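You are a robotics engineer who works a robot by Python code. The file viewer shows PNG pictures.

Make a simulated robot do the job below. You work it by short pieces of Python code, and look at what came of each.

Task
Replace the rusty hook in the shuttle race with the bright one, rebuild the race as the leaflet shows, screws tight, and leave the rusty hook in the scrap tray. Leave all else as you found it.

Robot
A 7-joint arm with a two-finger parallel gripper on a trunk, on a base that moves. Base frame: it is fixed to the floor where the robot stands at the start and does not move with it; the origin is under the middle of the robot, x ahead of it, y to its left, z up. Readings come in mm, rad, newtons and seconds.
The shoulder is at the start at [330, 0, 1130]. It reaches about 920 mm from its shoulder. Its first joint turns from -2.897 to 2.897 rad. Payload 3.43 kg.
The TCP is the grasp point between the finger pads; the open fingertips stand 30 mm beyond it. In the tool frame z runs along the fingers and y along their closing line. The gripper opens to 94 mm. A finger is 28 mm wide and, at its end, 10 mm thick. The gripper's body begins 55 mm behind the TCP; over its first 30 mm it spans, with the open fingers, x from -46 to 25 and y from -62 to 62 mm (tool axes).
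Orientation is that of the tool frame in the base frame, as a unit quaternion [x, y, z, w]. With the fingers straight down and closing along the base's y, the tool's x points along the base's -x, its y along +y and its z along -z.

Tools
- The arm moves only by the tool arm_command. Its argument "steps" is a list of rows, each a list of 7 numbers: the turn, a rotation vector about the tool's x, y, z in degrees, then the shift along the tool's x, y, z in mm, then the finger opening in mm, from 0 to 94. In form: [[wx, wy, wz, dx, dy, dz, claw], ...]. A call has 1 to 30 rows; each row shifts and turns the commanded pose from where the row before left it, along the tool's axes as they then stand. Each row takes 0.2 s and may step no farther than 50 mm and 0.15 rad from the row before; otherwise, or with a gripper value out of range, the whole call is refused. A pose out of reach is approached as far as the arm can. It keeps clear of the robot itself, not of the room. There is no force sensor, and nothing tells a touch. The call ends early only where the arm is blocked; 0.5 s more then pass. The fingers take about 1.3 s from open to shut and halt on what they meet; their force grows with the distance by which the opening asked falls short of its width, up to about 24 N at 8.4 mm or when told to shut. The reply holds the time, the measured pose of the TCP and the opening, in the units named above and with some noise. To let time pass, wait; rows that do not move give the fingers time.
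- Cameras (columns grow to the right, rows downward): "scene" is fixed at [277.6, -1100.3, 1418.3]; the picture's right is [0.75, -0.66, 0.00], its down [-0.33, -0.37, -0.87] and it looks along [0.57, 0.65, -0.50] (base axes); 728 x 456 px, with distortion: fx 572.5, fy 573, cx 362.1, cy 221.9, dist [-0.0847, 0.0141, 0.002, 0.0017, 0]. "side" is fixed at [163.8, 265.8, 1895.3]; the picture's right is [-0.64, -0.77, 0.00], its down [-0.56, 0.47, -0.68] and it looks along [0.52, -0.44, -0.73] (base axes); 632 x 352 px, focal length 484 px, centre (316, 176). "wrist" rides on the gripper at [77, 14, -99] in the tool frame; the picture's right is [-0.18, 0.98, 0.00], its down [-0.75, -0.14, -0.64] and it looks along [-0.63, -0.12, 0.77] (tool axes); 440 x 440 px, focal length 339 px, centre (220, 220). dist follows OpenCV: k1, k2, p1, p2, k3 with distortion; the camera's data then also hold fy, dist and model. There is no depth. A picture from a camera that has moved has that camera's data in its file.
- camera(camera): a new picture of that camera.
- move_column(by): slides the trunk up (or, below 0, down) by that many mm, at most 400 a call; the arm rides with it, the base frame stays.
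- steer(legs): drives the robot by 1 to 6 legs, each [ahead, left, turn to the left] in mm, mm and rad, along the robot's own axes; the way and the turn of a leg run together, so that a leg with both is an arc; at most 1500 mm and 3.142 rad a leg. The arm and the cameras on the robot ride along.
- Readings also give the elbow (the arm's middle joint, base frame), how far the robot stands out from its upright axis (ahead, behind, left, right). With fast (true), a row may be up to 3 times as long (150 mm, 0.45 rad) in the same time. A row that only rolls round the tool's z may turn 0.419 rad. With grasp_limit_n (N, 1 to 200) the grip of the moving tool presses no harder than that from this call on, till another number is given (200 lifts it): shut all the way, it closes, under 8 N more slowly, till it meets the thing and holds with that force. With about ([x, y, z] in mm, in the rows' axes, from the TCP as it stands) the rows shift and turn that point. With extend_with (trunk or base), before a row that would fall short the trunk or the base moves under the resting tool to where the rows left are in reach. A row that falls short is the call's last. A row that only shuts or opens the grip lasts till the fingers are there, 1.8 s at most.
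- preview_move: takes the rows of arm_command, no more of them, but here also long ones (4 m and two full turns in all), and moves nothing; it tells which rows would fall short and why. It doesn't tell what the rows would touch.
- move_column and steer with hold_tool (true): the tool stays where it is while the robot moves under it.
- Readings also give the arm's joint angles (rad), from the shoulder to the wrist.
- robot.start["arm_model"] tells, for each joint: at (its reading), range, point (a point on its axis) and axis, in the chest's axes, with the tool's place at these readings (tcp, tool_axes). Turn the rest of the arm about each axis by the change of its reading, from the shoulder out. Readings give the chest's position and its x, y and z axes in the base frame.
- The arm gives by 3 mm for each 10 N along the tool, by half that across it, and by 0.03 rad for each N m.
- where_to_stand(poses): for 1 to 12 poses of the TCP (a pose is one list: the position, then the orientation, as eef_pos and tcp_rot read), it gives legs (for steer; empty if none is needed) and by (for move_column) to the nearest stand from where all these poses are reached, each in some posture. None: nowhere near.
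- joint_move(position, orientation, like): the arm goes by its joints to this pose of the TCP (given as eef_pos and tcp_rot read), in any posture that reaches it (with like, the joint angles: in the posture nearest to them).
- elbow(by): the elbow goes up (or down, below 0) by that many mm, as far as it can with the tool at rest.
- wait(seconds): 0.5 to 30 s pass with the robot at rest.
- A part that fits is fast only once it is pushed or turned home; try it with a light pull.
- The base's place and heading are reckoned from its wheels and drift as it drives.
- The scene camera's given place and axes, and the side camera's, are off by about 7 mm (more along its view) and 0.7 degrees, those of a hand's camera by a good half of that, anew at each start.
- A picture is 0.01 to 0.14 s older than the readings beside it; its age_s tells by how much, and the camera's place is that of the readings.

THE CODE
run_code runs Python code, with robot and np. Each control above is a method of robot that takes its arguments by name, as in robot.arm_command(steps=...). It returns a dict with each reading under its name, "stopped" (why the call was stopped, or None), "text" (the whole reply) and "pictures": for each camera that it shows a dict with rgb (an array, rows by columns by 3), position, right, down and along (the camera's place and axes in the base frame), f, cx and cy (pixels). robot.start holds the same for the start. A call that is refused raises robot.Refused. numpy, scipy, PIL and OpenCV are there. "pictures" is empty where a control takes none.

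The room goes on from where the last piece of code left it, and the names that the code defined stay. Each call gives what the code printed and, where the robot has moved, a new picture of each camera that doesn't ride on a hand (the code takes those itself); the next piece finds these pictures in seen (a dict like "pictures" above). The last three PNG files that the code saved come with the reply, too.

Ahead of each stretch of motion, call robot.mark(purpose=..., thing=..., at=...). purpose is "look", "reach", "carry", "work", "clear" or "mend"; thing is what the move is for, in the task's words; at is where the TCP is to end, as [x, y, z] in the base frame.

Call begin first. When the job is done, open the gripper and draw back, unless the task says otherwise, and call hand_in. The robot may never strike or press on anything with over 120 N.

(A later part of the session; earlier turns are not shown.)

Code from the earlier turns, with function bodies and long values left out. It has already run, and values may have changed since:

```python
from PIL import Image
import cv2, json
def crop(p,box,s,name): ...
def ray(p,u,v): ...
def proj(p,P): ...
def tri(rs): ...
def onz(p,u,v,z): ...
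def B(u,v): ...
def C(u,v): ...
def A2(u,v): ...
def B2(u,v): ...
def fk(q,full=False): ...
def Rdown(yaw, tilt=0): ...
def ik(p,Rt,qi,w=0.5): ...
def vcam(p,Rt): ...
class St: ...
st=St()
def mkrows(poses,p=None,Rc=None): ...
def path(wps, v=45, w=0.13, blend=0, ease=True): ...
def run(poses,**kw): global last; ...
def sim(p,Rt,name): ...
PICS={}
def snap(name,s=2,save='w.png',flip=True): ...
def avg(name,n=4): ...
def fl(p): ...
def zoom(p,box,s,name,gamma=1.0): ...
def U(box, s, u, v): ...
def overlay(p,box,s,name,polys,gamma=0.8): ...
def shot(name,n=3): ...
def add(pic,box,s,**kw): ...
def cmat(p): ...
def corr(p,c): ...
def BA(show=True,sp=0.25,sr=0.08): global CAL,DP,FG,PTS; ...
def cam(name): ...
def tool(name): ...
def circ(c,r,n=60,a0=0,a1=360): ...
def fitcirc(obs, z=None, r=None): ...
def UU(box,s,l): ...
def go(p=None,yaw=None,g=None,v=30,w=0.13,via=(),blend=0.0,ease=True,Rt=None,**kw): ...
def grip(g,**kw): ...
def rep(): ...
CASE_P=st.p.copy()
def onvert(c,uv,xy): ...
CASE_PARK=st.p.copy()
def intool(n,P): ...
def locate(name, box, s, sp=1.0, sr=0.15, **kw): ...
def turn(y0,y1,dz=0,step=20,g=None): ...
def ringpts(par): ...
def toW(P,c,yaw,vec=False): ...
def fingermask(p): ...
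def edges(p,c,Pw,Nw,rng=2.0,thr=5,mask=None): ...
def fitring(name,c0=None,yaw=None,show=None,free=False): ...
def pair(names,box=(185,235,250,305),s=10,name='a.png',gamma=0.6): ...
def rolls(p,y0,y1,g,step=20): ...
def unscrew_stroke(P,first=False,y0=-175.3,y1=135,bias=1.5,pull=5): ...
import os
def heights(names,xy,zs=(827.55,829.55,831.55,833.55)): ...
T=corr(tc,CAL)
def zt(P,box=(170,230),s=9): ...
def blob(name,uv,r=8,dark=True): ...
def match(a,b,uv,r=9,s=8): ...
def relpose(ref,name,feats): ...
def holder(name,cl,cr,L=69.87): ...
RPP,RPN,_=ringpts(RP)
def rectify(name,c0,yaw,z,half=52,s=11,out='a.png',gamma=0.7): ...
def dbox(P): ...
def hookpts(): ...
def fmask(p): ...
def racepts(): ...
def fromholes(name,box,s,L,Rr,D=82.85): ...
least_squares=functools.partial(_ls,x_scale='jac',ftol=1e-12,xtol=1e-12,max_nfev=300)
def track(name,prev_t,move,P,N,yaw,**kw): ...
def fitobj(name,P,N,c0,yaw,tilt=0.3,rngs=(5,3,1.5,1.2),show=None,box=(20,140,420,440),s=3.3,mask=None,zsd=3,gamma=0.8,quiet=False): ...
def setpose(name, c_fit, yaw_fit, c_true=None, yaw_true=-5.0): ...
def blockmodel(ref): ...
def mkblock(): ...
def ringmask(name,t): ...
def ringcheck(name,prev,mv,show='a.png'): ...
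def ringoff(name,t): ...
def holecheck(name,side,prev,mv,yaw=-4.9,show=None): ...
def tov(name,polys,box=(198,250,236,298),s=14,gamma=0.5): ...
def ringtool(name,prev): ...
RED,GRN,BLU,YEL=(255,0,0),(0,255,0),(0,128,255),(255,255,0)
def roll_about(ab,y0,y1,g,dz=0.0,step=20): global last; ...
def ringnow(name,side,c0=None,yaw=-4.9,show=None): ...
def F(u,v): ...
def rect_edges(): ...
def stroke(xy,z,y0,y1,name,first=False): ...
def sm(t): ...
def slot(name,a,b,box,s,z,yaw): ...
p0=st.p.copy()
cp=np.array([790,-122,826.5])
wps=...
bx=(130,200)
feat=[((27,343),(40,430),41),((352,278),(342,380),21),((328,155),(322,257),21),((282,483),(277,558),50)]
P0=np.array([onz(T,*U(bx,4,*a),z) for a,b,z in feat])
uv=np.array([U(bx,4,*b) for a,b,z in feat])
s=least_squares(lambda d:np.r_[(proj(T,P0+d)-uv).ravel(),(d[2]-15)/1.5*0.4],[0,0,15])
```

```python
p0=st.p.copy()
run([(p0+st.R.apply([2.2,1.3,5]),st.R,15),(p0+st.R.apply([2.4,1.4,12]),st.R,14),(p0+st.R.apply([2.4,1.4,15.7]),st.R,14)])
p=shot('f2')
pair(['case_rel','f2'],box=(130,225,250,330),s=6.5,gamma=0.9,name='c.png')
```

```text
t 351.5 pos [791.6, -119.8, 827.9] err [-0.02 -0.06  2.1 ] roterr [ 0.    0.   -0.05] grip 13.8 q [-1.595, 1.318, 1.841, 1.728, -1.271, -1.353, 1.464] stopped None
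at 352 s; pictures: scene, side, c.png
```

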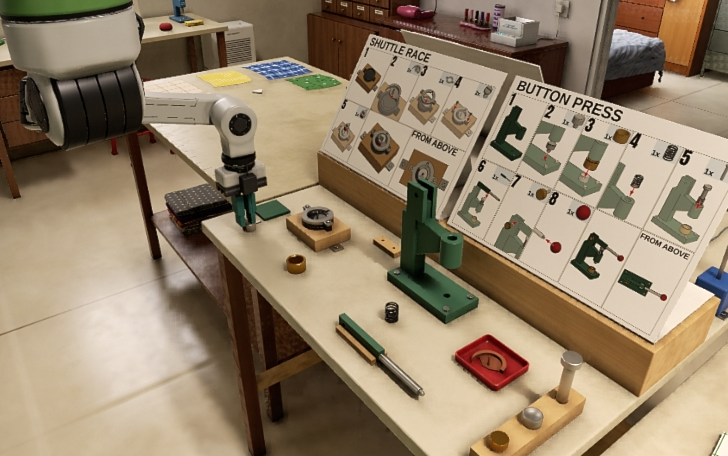

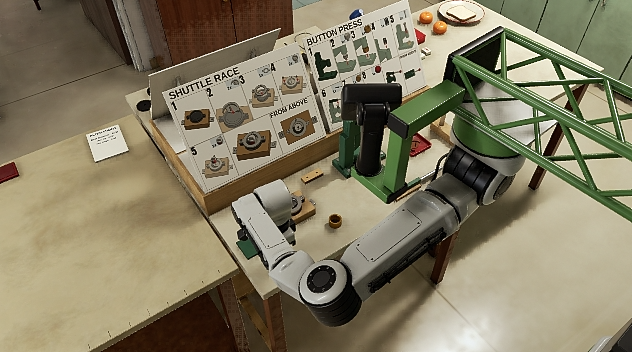

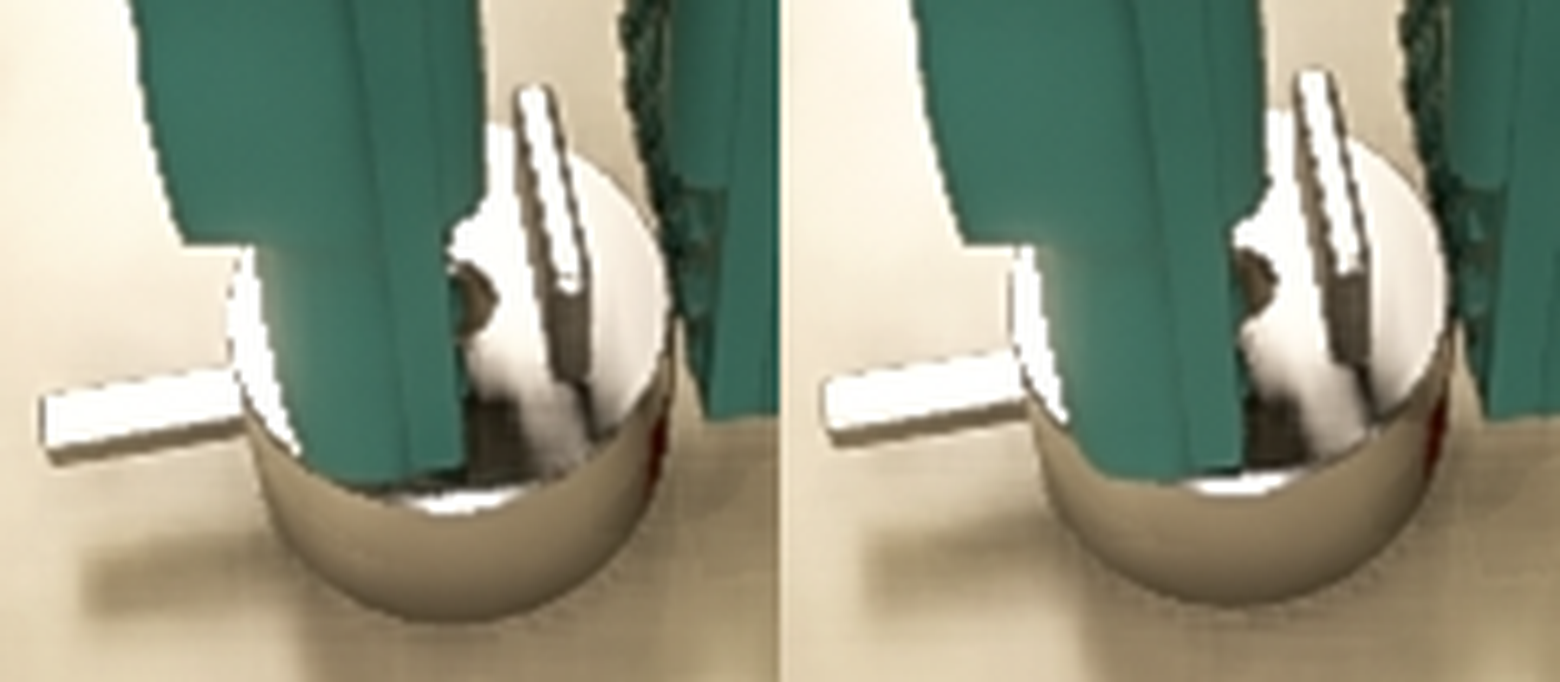

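```python
g1=st.p+st.R.apply([-1.0,0,-0.1])
run([(g1,st.R,14),(g1,st.R,0)])
shot('f3')
pair(['case_dn','f3'],box=(130,225,250,330),s=6.5,gamma=0.9,name='c.png')
```

```text
t 352.4 pos [792.2, -120.7, 829.7] err [0.68 0.04 3.8 ] roterr [ 0.    0.   -0.05] grip 2.1 q [-1.593, 1.316, 1.841, 1.73, -1.271, -1.354, 1.461] stopped None
at 352 s; pictures: scene, side, c.png
```

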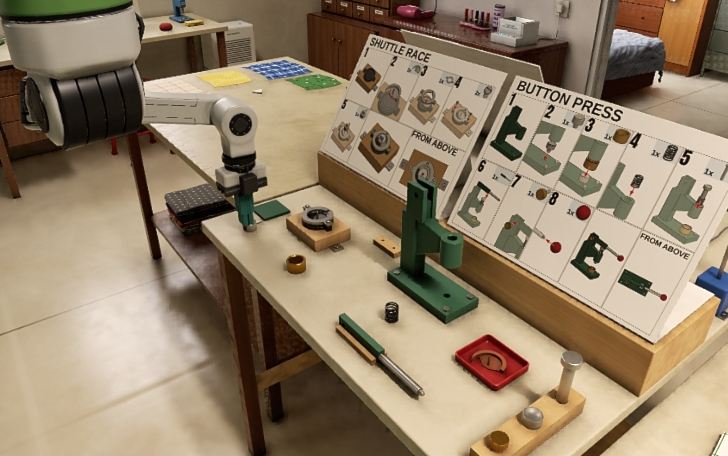

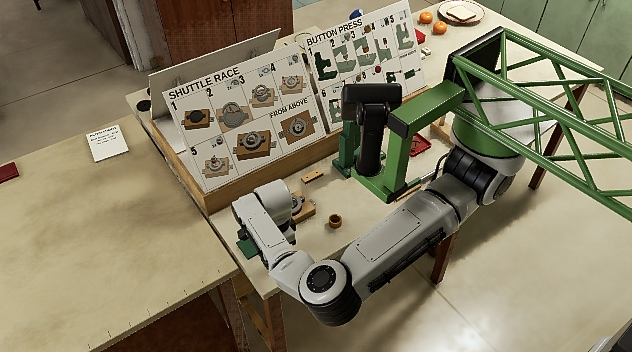

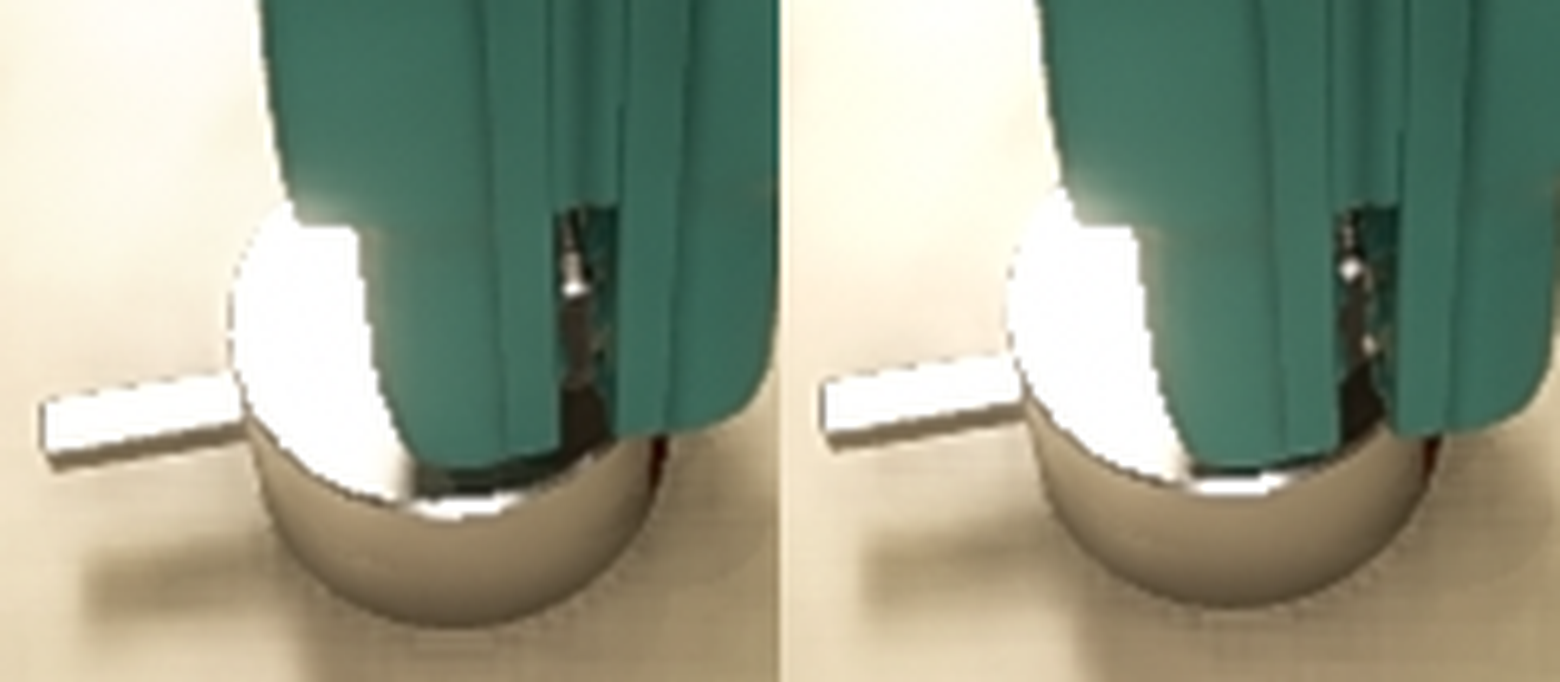

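```python
RF={}
ims=[]
names=[('sL2',1),('sL4',1),('sR2',-1),('e6b',1),('e5a',1),('d6b',-1),('d6a',-1),('e6a',1)]
for k,sd in names:
    a,h=ringnow(k,sd);RF[k]=a
    c=cam(k);top=a[0]+[0,0,835-827.55]
    uv=440-proj(c,top[None])[0];b=(int(uv[0])-12,int(uv[1])-12,int(uv[0])+12,int(uv[1])+12)
    overlay(c,b,16,'t.png',[(circ(top,2.2),RED),(top[None],GRN)],0.8);ims.append(np.array(Image.open('t.png')))
os.remove('t.png')
Image.fromarray(np.vstack([np.hstack(ims[:4]),np.hstack(ims[4:])])).save('a.png')
```

```text
sL2 n 163 med 0.2 world [ 897.94 -236.43  827.42] yaw -5.05 | tool [-7.11 40.62 31.98] ang 9.75 tilt [-0.18 -0.09]
hole in tool [-0.1  -0.19 31.94]
sL4 n 151 med 0.29 world [ 898.21 -236.44  827.76] yaw -5.12 | tool [26.75 31.71 31.48] ang -39.68 tilt [ 0.02 -0.03]
hole in tool [ 0.31 -0.15 31.49]
sR2 n 148 med 0.2 world [ 898.06 -236.38  827.55] yaw -5.02 | tool [ -0.71 -41.26  31.87] ang -0.74 tilt [-0.23  0.15]
hole in tool [-0.17  0.14 31.75]
e6b n 166 med 0.21 world [ 898.66 -235.91  827.81] yaw -4.84 | tool [-5.57 40.8  31.9 ] ang 9.54 tilt [0.02 0.39]
hole in tool [ 1.29 -0.03 32.19]
e5a n 150 med 0.3 world [ 899.92 -236.71  827.95] yaw -4.78 | tool [26.32 31.35 32.46] ang -40.29 tilt [-0.09  0.27]
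hole in tool [-0.45 -0.22 32.58]
d6b n 148 med 0.21 world [ 899.69 -235.86  828.61] yaw -5.18 | tool [ -0.08 -41.61  33.52] ang -0.12 tilt [-0.06  0.03]
hole in tool [ 0.   -0.21 33.49]
d6a n 142 med 0.21 world [ 898.89 -236.64  828.89] yaw -4.97 | tool [40.06  0.01 33.1 ] ang 89.45 tilt [-0.16  0.03]
hole in tool [-1.33  0.4  33.01]
e6a n 38 med 0.13 world [ 898.75 -236.48  828.99] yaw -4.15 | tool [-39.41   0.62  30.03] ang 88.46 tilt [ 0.1 -0.2]
hole in tool [ 1.98 -0.49 29.95]
at 352 s; pictures: a.png
```

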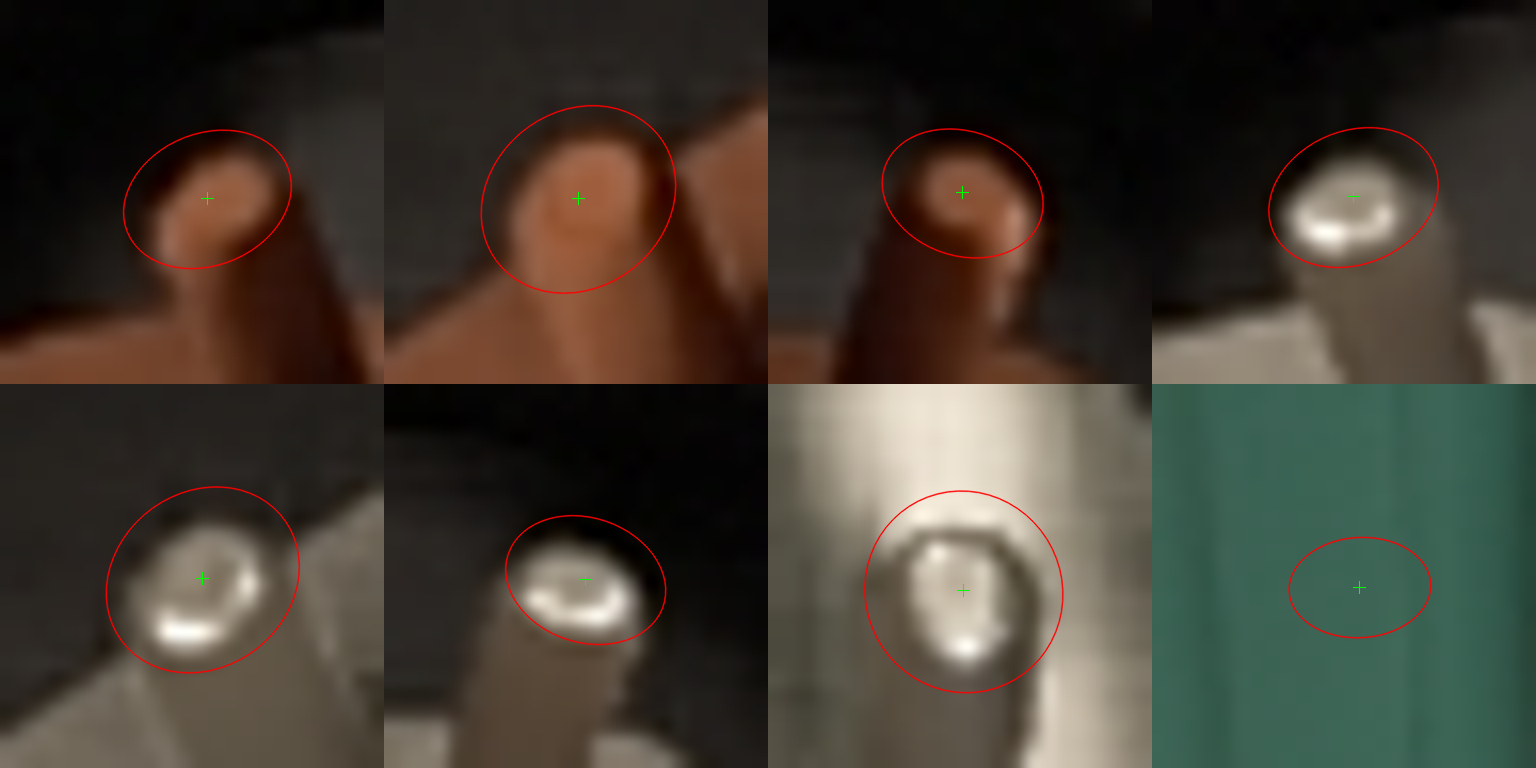

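```python
p0=st.p.copy();tg=np.array([890.9,-235.8,888.5])
robot.mark(purpose='carry',thing='bobbin case',at=[890.9,-235.8,864.5])
wps=[(p0+[0,0,10],st.R,0),(p0+[4,-4,50],st.R,0),(np.array([830,-166,903.]),st.R,0),(tg+[-4,4,16],st.R,0),(tg+[0,0,6],st.R,0),(tg,st.R,0)]
run(path(wps,v=24,blend=0.5))
p=shot('f4')
tp,tR=tool('f4')
def casemask(p):
    m=np.zeros((440,440),'u1')
    pts=np.vstack([circ([-0.4,7.07,31],16.5),circ([-0.4,7.07,51],16.5)]);cv2.fillConvexPoly(m,cv2.convexHull(np.round(proj(T,pts)).astype('i4')),1)
    pts=np.array([[x,y,z] for x in (-5,4) for y in (15,38) for z in (39,46)]);cv2.fillConvexPoly(m,cv2.convexHull(np.round(proj(T,pts)).astype('i4')),1)
    return m>0
def ringcase(name,z,show=None):
    p=PICS[name];tp,tR=tool(name)
    return fitobj(name,RPP,RPN,tp+tR.apply([0.3,7.07,z]),-4.9,tilt=0.05,mask=fmask(p)|fingermask(p)|casemask(p),rngs=(5,3,2,1.5,1.2),show=show,box=(100,200,320,420),s=5)
for k,z in (('case_in',39.2),('case_up',74.2)): ringcase(k,z)
rc=ringcase('f4',63,show='a.png')
pair(['case_up','f4'],box=(130,225,250,330),s=6.5,gamma=0.9,name='c.png')
```

```text
t 354.9 pos [888.9, -236.5, 890.2] err [-2.  -0.7  1.7] roterr [ 0.    0.   -0.05] grip 2.1 q [-1.223, 1.363, 1.703, 1.689, -1.347, -1.466, 1.171] stopped None
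case_in n 123 med 0.1 world [ 898.05 -236.47  827.36] yaw -5.33 | tool [ 0.82  7.11 38.88] ang 89.88 tilt [-0.03  0.07]
case_up n 124 med 0.11 world [ 898.01 -236.49  827.04] yaw -5.15 | tool [ 0.39  6.37 73.64] ang 89.72 tilt [0.02 0.03]
f4 n 117 med 0.11 world [ 897.9  -236.56  828.45] yaw -5.0 | tool [ 0.29  8.39 62.74] ang 89.53 tilt [0.08 0.11]
at 355 s; pictures: scene, side, a.png, c.png
```

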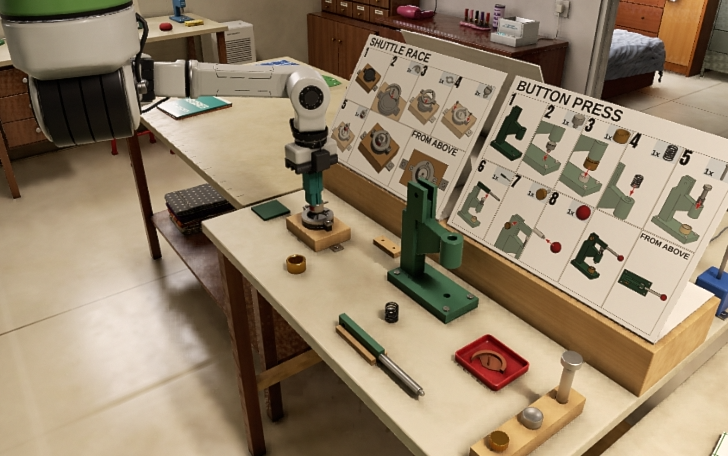

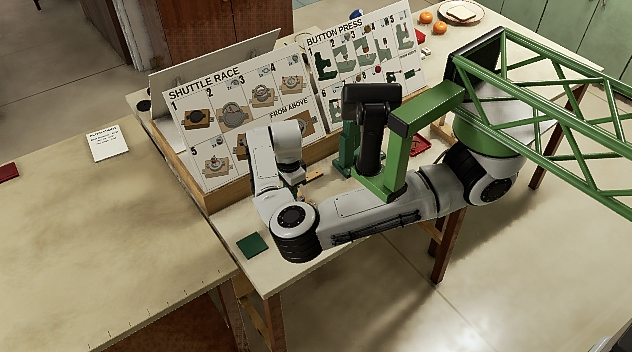

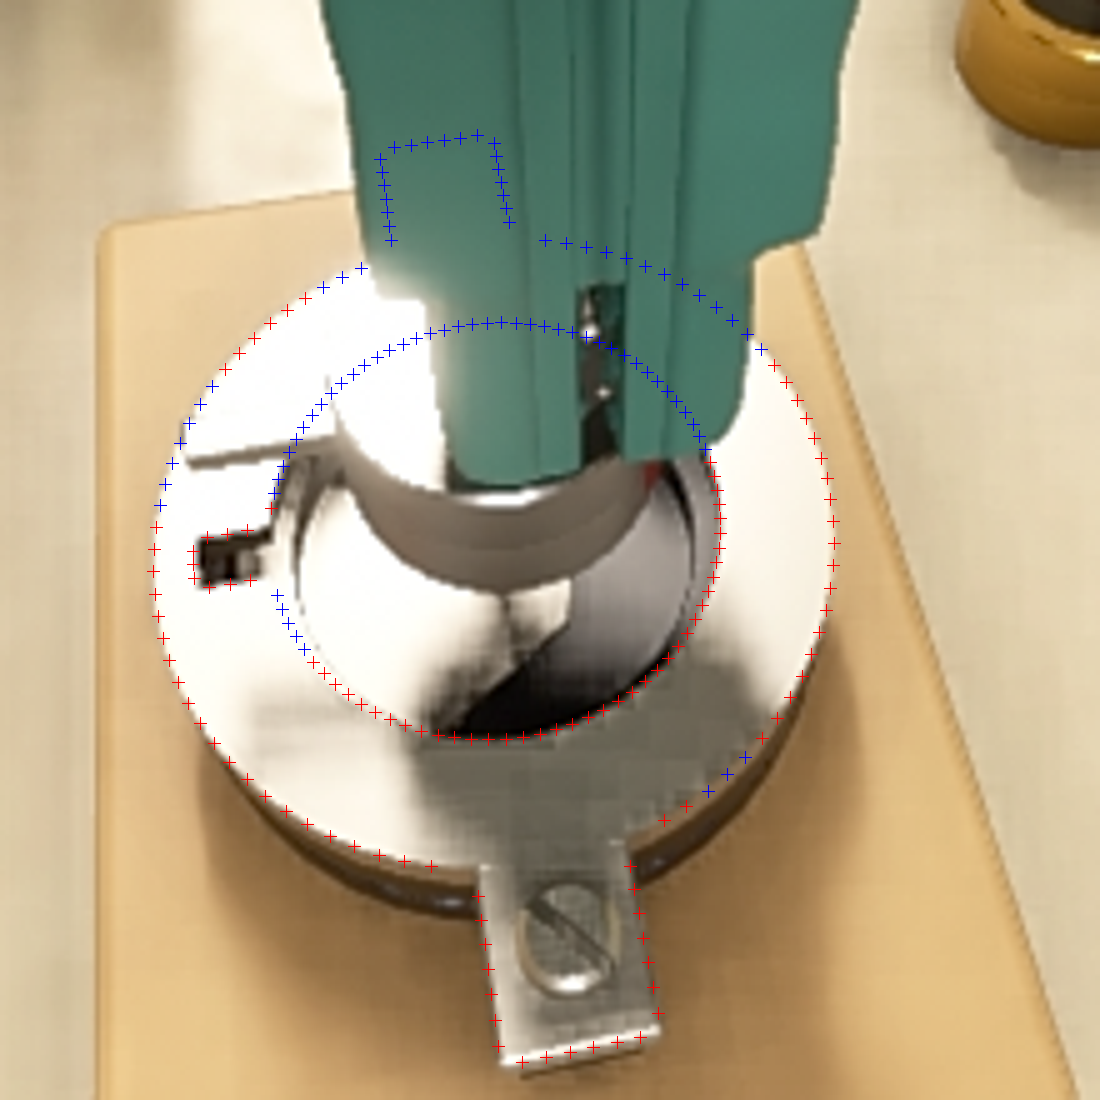

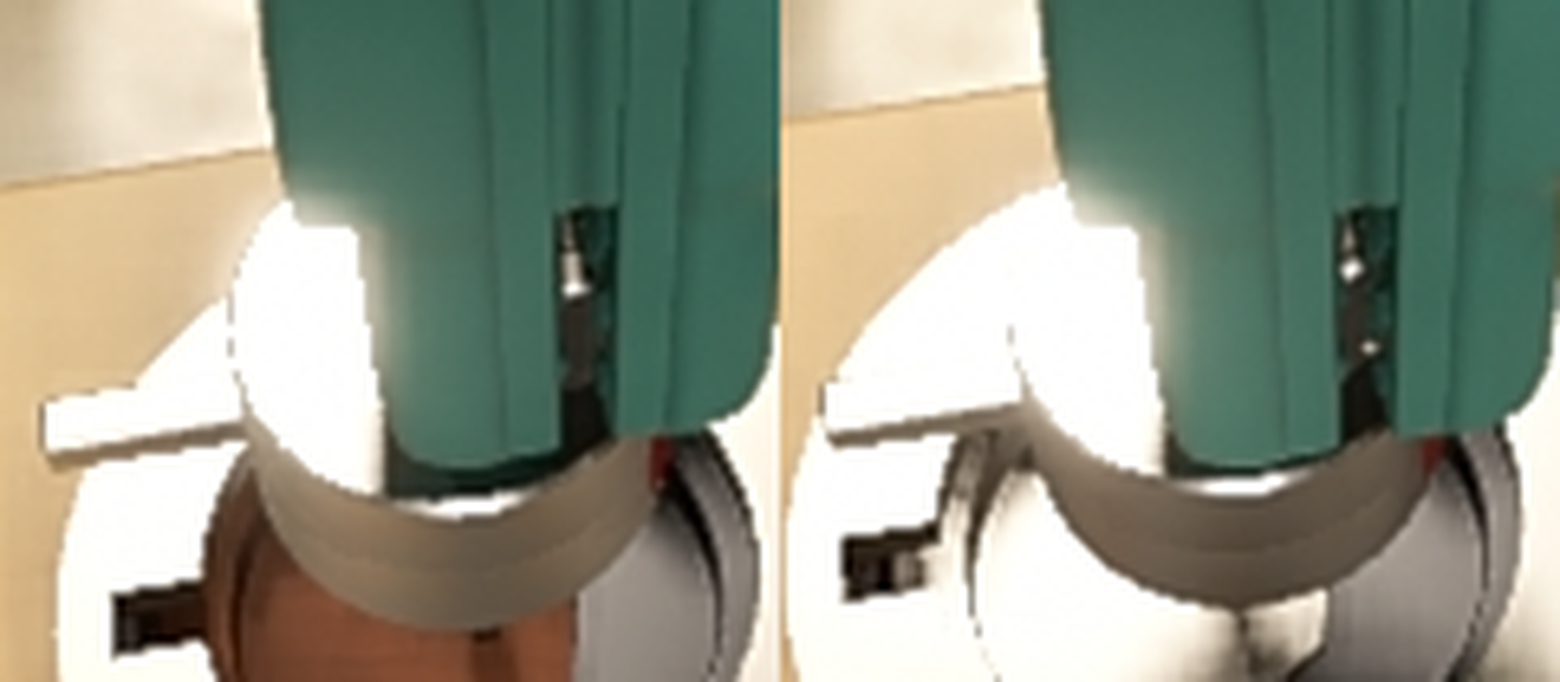

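```python
p0=st.p.copy()
run([(p0+st.R.apply([0.5,1.25,1.5]),st.R,0),(p0+st.R.apply([0.5,1.25,4.5]),st.R,0)])
p=shot('f5');rc=ringcase('f5',58.2)
```

```text
t 355.5 pos [892.5, -235.7, 885.1] err [ 0.31 -0.28  1.1 ] roterr [0.08 0.08 0.03] grip 2.1 q [-1.218, 1.358, 1.707, 1.676, -1.342, -1.463, 1.178] stopped None
f5 n 114 med 0.2 world [ 898.05 -236.64  827.06] yaw -5.05 | tool [-1.15  6.02 58.36] ang 89.68 tilt [-0.05  0.08]
at 356 s; pictures: scene, side
```

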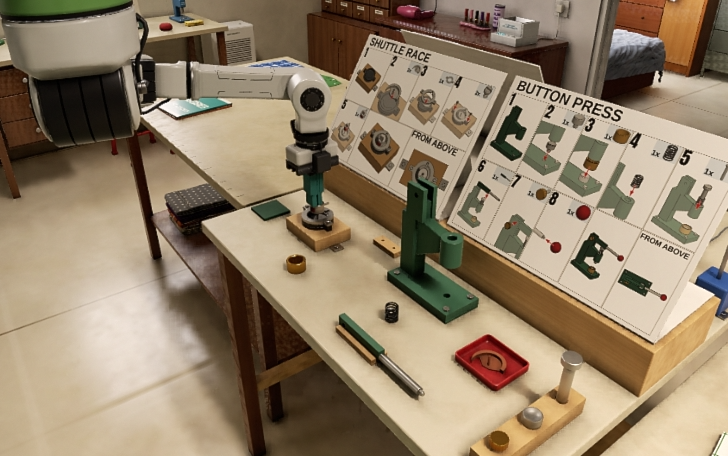

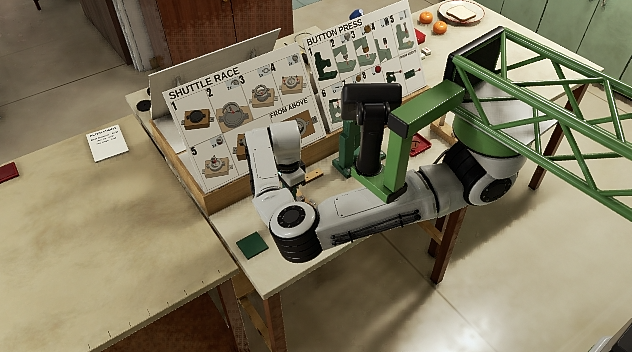

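```python
p0=st.p.copy()
run([(p0+st.R.apply([-0.6,-0.7,0.4]),st.R,0),(p0+st.R.apply([-0.6,-0.7,2.5]),st.R,0),(p0+st.R.apply([-0.6,-0.7,6]),st.R,0)])
p=shot('f6');rc=ringcase('f6',52.6,show='a.png')
pair(['f4','f6'],box=(130,225,250,330),s=6.5,gamma=0.9,name='c.png')
```

```text
t 356.4 pos [890.3, -236.9, 879.1] err [-1.14 -0.95  1.1 ] roterr [ 0.    0.   -0.05] grip 2.1 q [-1.22, 1.347, 1.714, 1.676, -1.332, -1.456, 1.176] stopped None
f6 n 121 med 0.18 world [ 898.5  -236.26  828.67] yaw -4.81 | tool [ 0.04  7.64 51.86] ang 89.47 tilt [-0.11  0.06]
at 356 s; pictures: scene, side, a.png, c.png
```

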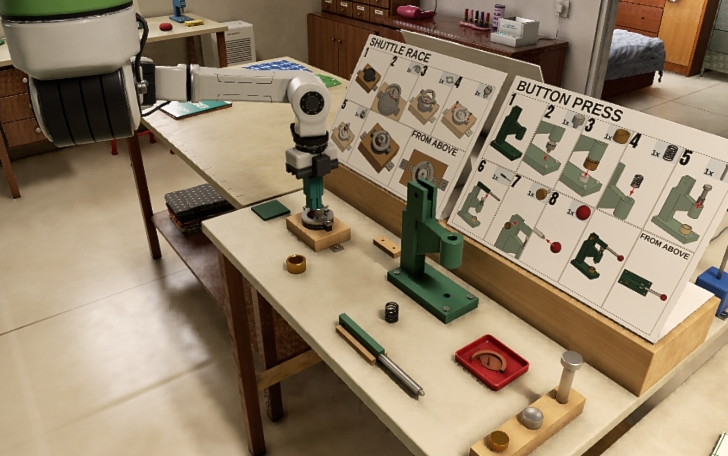

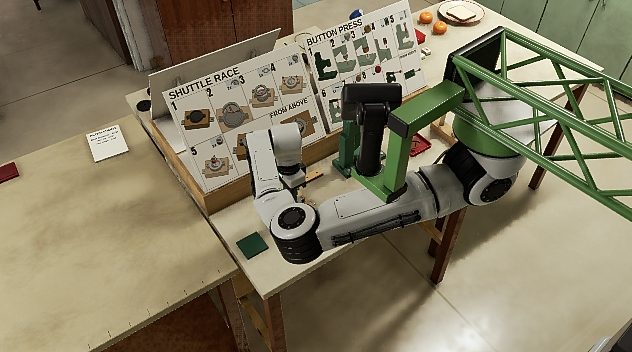

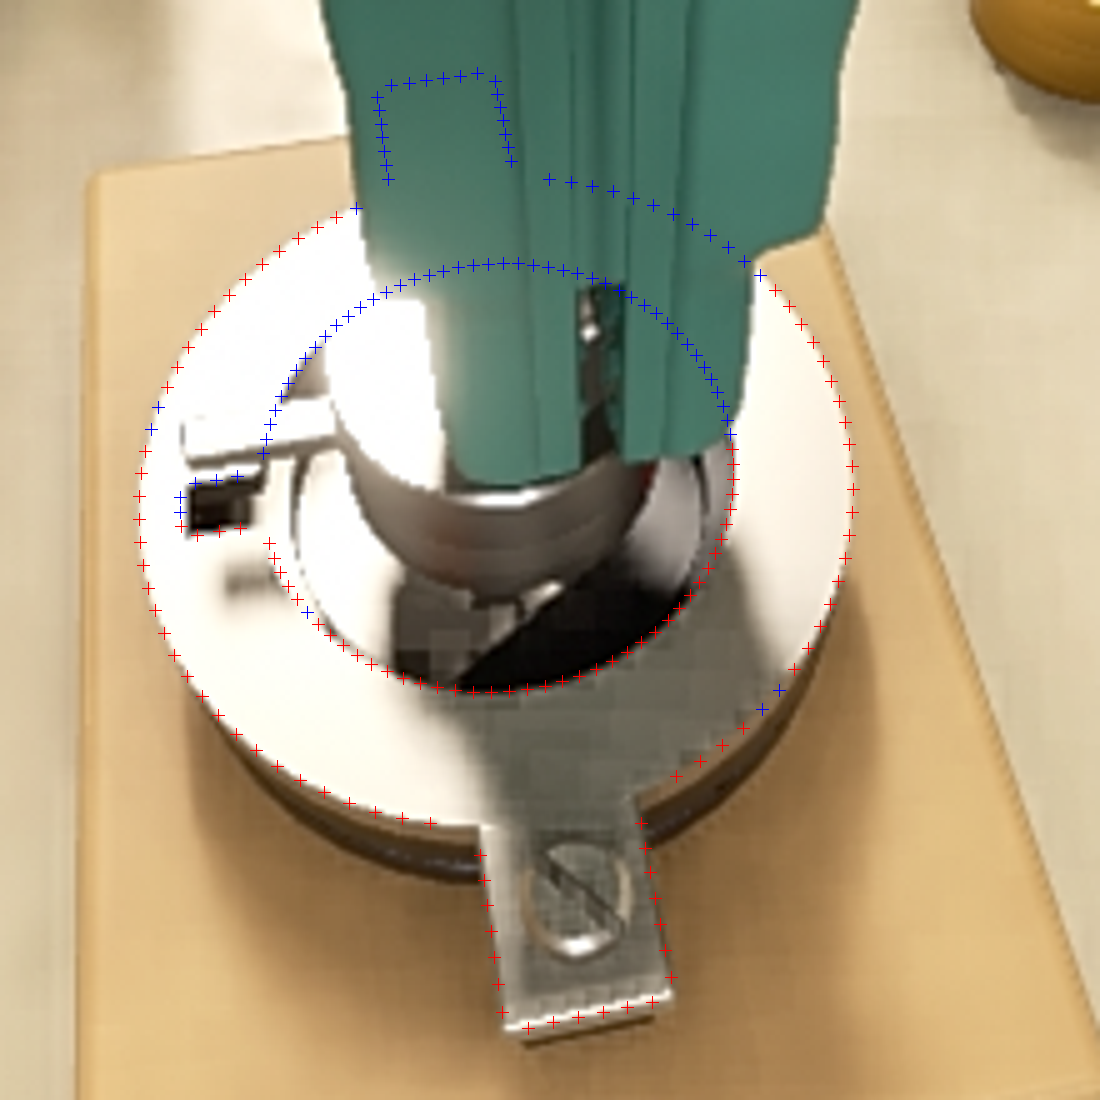

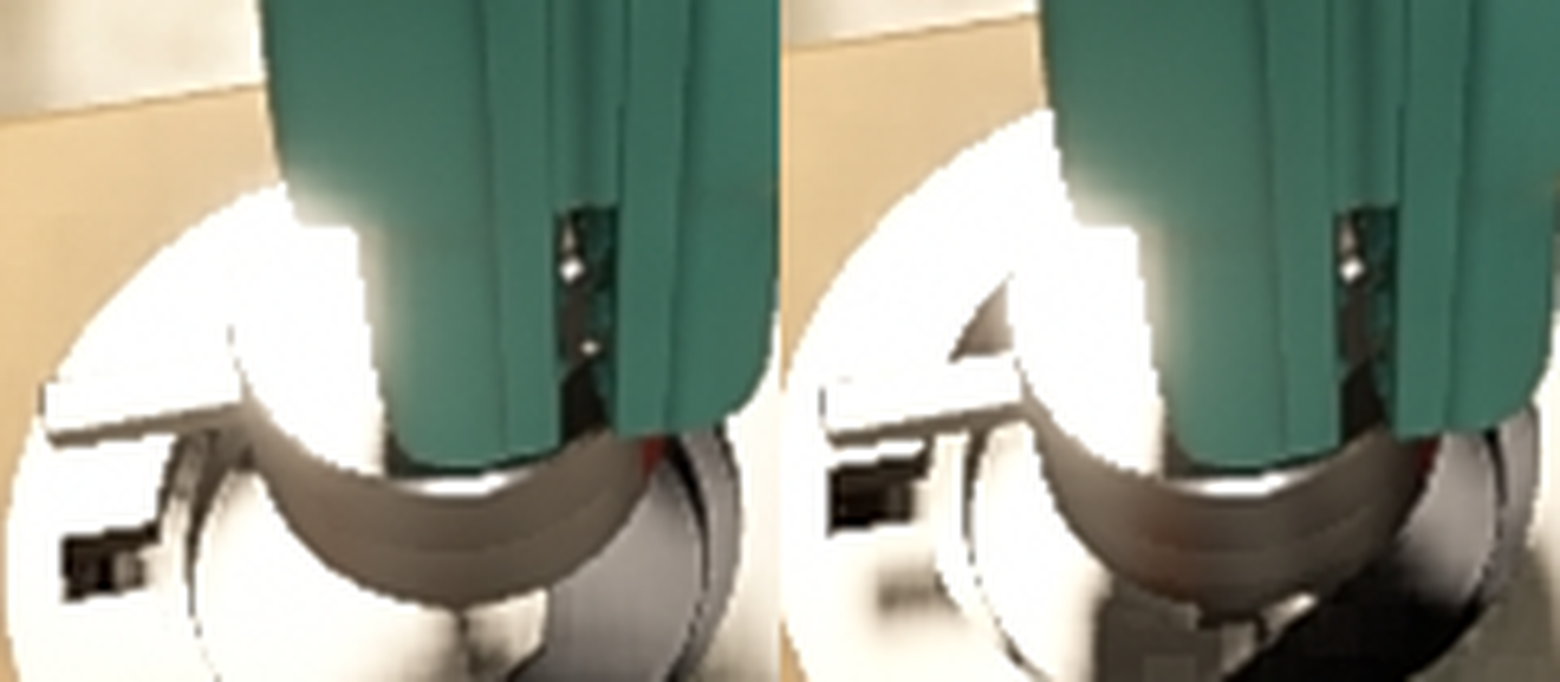

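```python
p0=st.p.copy()
run([(p0+st.R.apply([0.1,0.2,3]),st.R,0),(p0+st.R.apply([0.1,0.2,7.5]),st.R,0),(p0+st.R.apply([0.1,0.2,11]),st.R,0),(p0+st.R.apply([0.1,0.2,13.6]),st.R,0)])
p=shot('f7');rc=ringcase('f7',39,show='a.png')
pair(['case_in','f7'],box=(120,215,270,345),s=5.2,gamma=1.2,name='c.png')
print(st.p)
```

```text
t 357.5 pos [891.0, -236.2, 866.0] err [-0.65 -0.33  1.6 ] roterr [ 0.    0.   -0.05] grip 2.1 q [-1.216, 1.328, 1.728, 1.66, -1.312, -1.442, 1.183] stopped None
f7 n 122 med 0.19 world [ 898.79 -235.97  828.46] yaw -5.29 | tool [ 0.4   6.65 39.05] ang 89.85 tilt [ 0.02 -0.  ]
[ 891.65 -235.87  864.4 ]
at 358 s; pictures: scene, side, a.png, c.png
```

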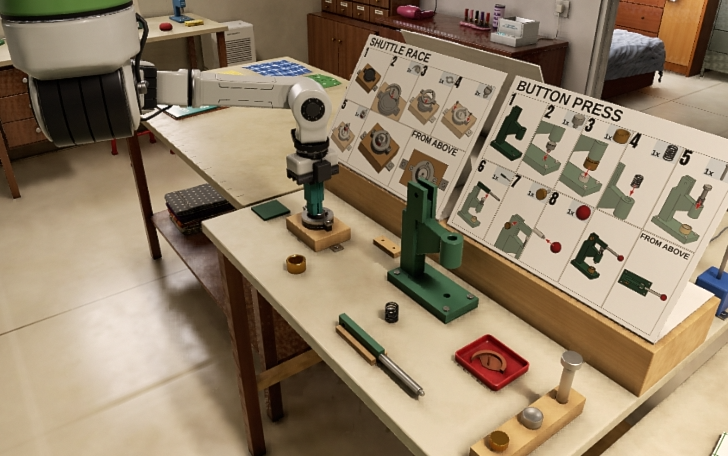

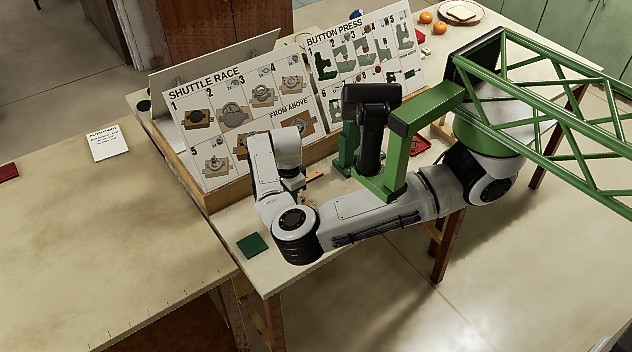

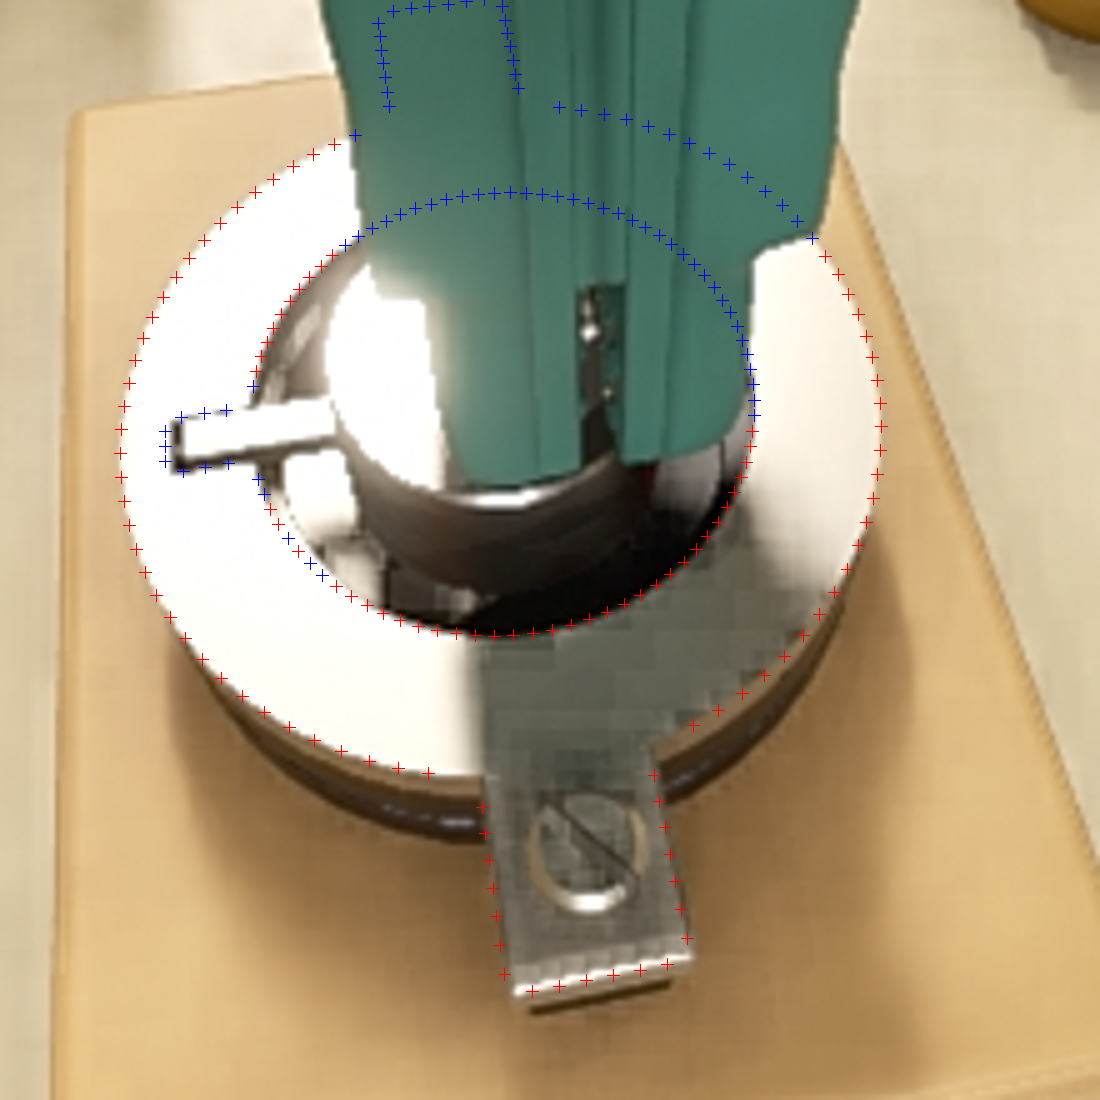

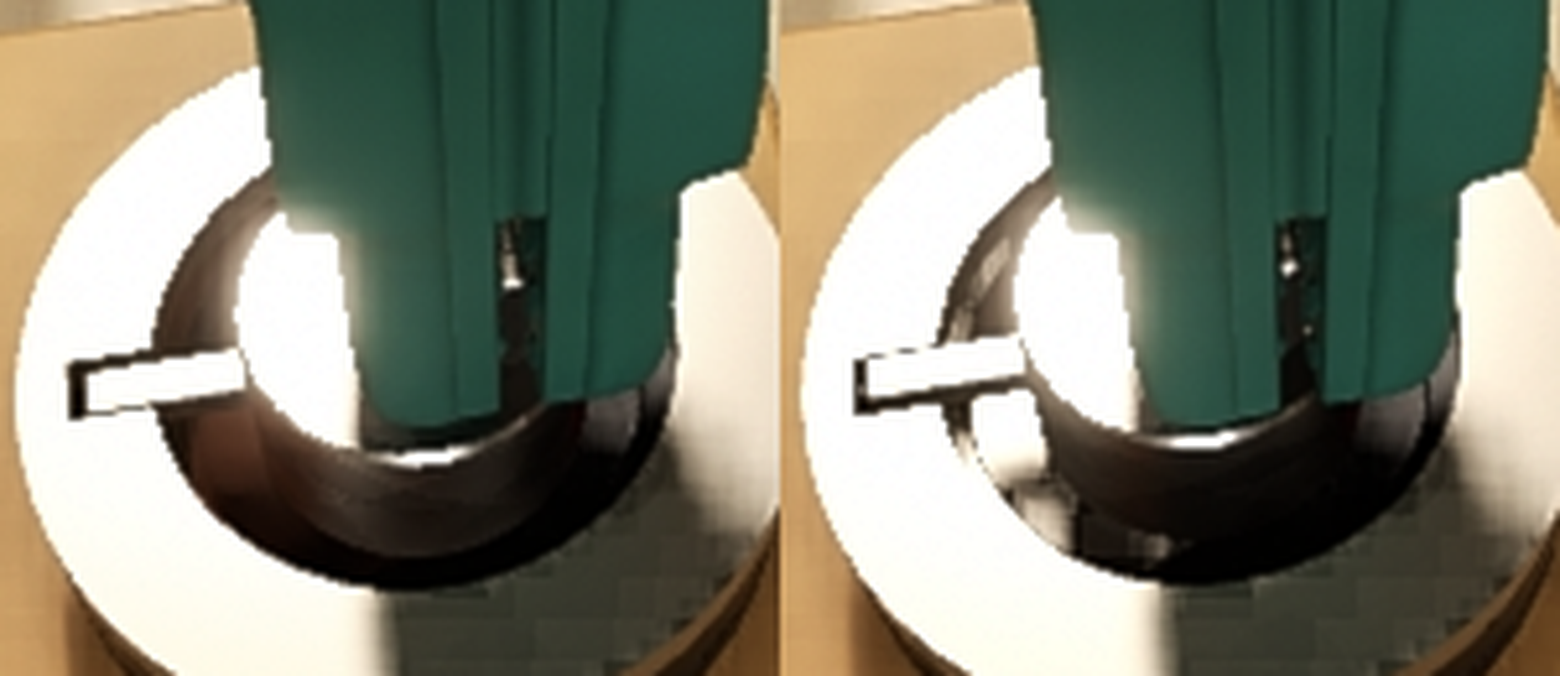

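```python
p0=st.p.copy()
robot.mark(purpose='work',thing='bobbin case',at=[float(x) for x in p0+[0,0,-5]])
run([(p0+[0,0,-2.5],st.R,0),(p0+[0,0,-5],st.R,0)])
p=shot('f8');rc=ringcase('f8',38)
pair(['case_in','f8'],box=(120,215,270,345),s=5.2,gamma=1.2,name='c.png')
print(st.p)
```

```text
t 358.1 pos [890.9, -236.1, 865.7] err [-0.75 -0.23  6.3 ] roterr [ 0.    0.   -0.05] grip 2.1 q [-1.218, 1.326, 1.728, 1.66, -1.311, -1.44, 1.185] stopped None
f8 n 121 med 0.12 world [ 899.14 -235.96  828.16] yaw -5.24 | tool [ 0.29  6.67 38.88] ang 89.79 tilt [-0.02 -0.08]
[ 891.65 -235.87  859.4 ]
at 358 s; pictures: scene, side, c.png
```

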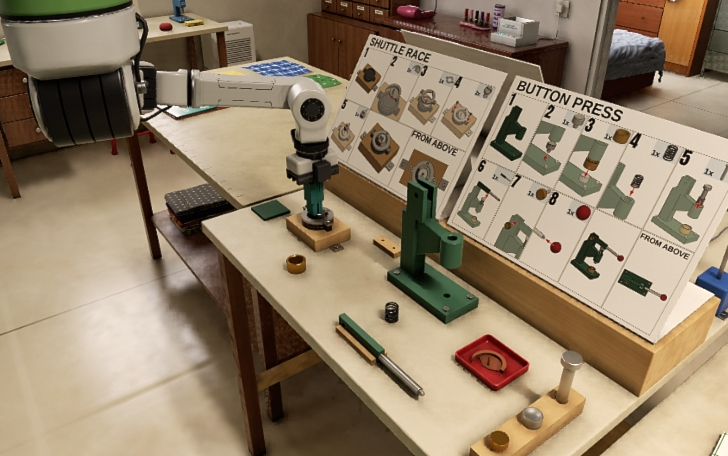

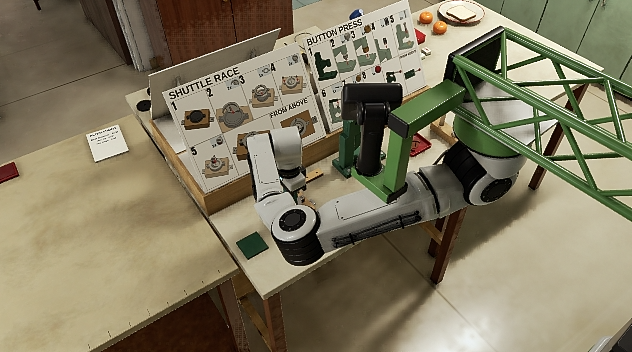

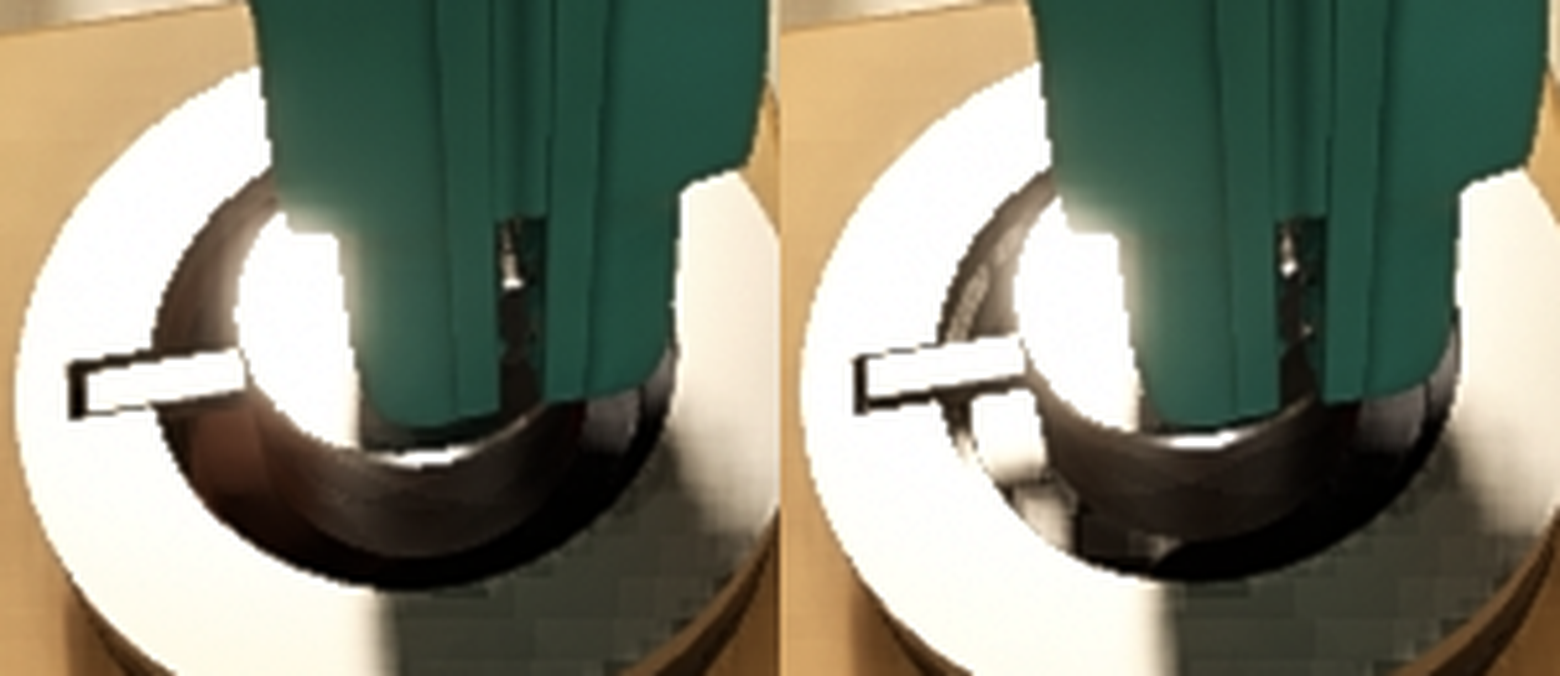

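```python
from scipy.ndimage import map_coordinates, gaussian_filter
def gray(k): return PICS[k]['rgb'].astype('f4').mean(2)
def prof(k,a,b,n=81,wid=2):
    # flipped coords, edge-origin
    a=np.array(a,float);b=np.array(b,float);t=np.linspace(0,1,n);d=(b-a)/np.linalg.norm(b-a);nn=np.array([-d[1],d[0]])
    G=gray(k)[::-1,::-1];out=0
    for w in np.linspace(-wid,wid,9):
        q=a+t[:,None]*(b-a)+w*nn-0.5;out=out+map_coordinates(G,[q[:,1],q[:,0]],order=3)
    return out/9
def align(ka,kb,regions,show=False):
    # translation in tool frame of the case from picture ka to kb; regions: list of (u0,v0,u1,v1,z)
    A=gaussian_filter(gray(ka),0.7);B=gaussian_filter(gray(kb),0.7)
    pts=[];vals=[];ids=[]
    for j,(u0,v0,u1,v1,z) in enumerate(regions):
        for u in np.arange(u0,u1,0.5):
            for v in np.arange(v0,v1,0.5):
                pts.append(onz(T,440-u,440-v,z));ids.append(j)
    pts=np.array(pts);ids=np.array(ids)
    def samp(I,P): q=proj(T,P)-0.5;return map_coordinates(I,[q[:,1],q[:,0]],order=1)
    va=samp(A,pts)
    def res(d):
        vb=samp(B,pts+d);r=np.zeros_like(va)
        for j in range(len(regions)):
            m=ids==j;x=va[m]-va[m].mean();y=vb[m]-vb[m].mean();r[m]=x/x.std()-y/y.std()
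        return r
    best=None
    for d0 in ([0,0,0],[-1.5,0,-0.5]):
        s=least_squares(res,d0,diff_step=None,x_scale=1,jac=lambda d:np.stack([(res(d+0.05*e)-res(d-0.05*e))/0.1 for e in np.eye(3)],1))
        if best is None or s.cost<best.cost: best=s
    print(ka,kb,best.x.round(2),'rms',np.sqrt(2*best.cost/len(va)).round(3));return best.x
regs=[(133,283,146,300,41),(150,280,163,296,41),(168,298,186,320,50),(188,315,212,325,50),(214,305,232,320,50),(224,296,235,305,50)]
for a,b in (('case_dn','f3'),('case_rel','f2'),('case_dn','case_rel'),('f2','f3')): align(a,b,regs)
pair(['case_dn','f3','f8'],box=(128,270,240,330),s=4.7,gamma=1.5,name='c.png')
```

```text
case_dn f3 [-1.62  0.01  0.11] rms 0.125
case_rel f2 [-0.93 -0.16 -0.66] rms 0.206
case_dn case_rel [-0.36  0.1   0.  ] rms 0.554
f2 f3 [-0.17  0.16  0.55] rms 0.191
at 358 s; pictures: c.png
```

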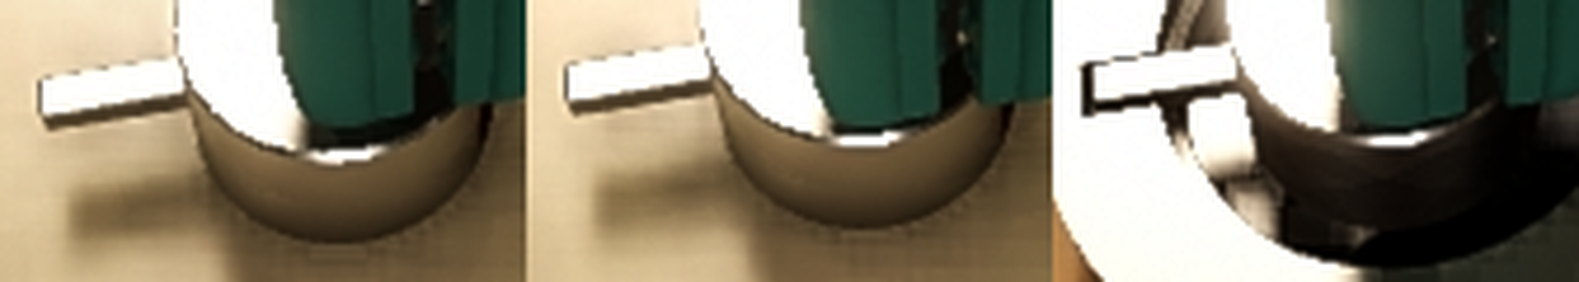

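```python
pp=np.array([st.p[0],st.p[1],867.2])
robot.mark(purpose='work',thing='bobbin case',at=[float(x) for x in pp])
run([(np.array([st.p[0],st.p[1],864.0]),st.R,0),(pp,st.R,0)])
p=shot('f9');rc=ringcase('f9',39.5)
pair(['f8','f9'],box=(120,215,270,345),s=5.2,gamma=1.2,name='c.png')
```

```text
t 358.8 pos [891.8, -236.5, 868.8] err [ 0.15 -0.63  1.6 ] roterr [ 0.08  0.08 -0.13] grip 2.1 q [-1.216, 1.33, 1.723, 1.662, -1.314, -1.447, 1.183] stopped None
f9 n 119 med 0.18 world [ 897.48 -236.99  828.17] yaw -5.23 | tool [ 0.16  6.6  41.26] ang 89.8 tilt [-0.05  0.09]
at 359 s; pictures: scene, side, c.png
```

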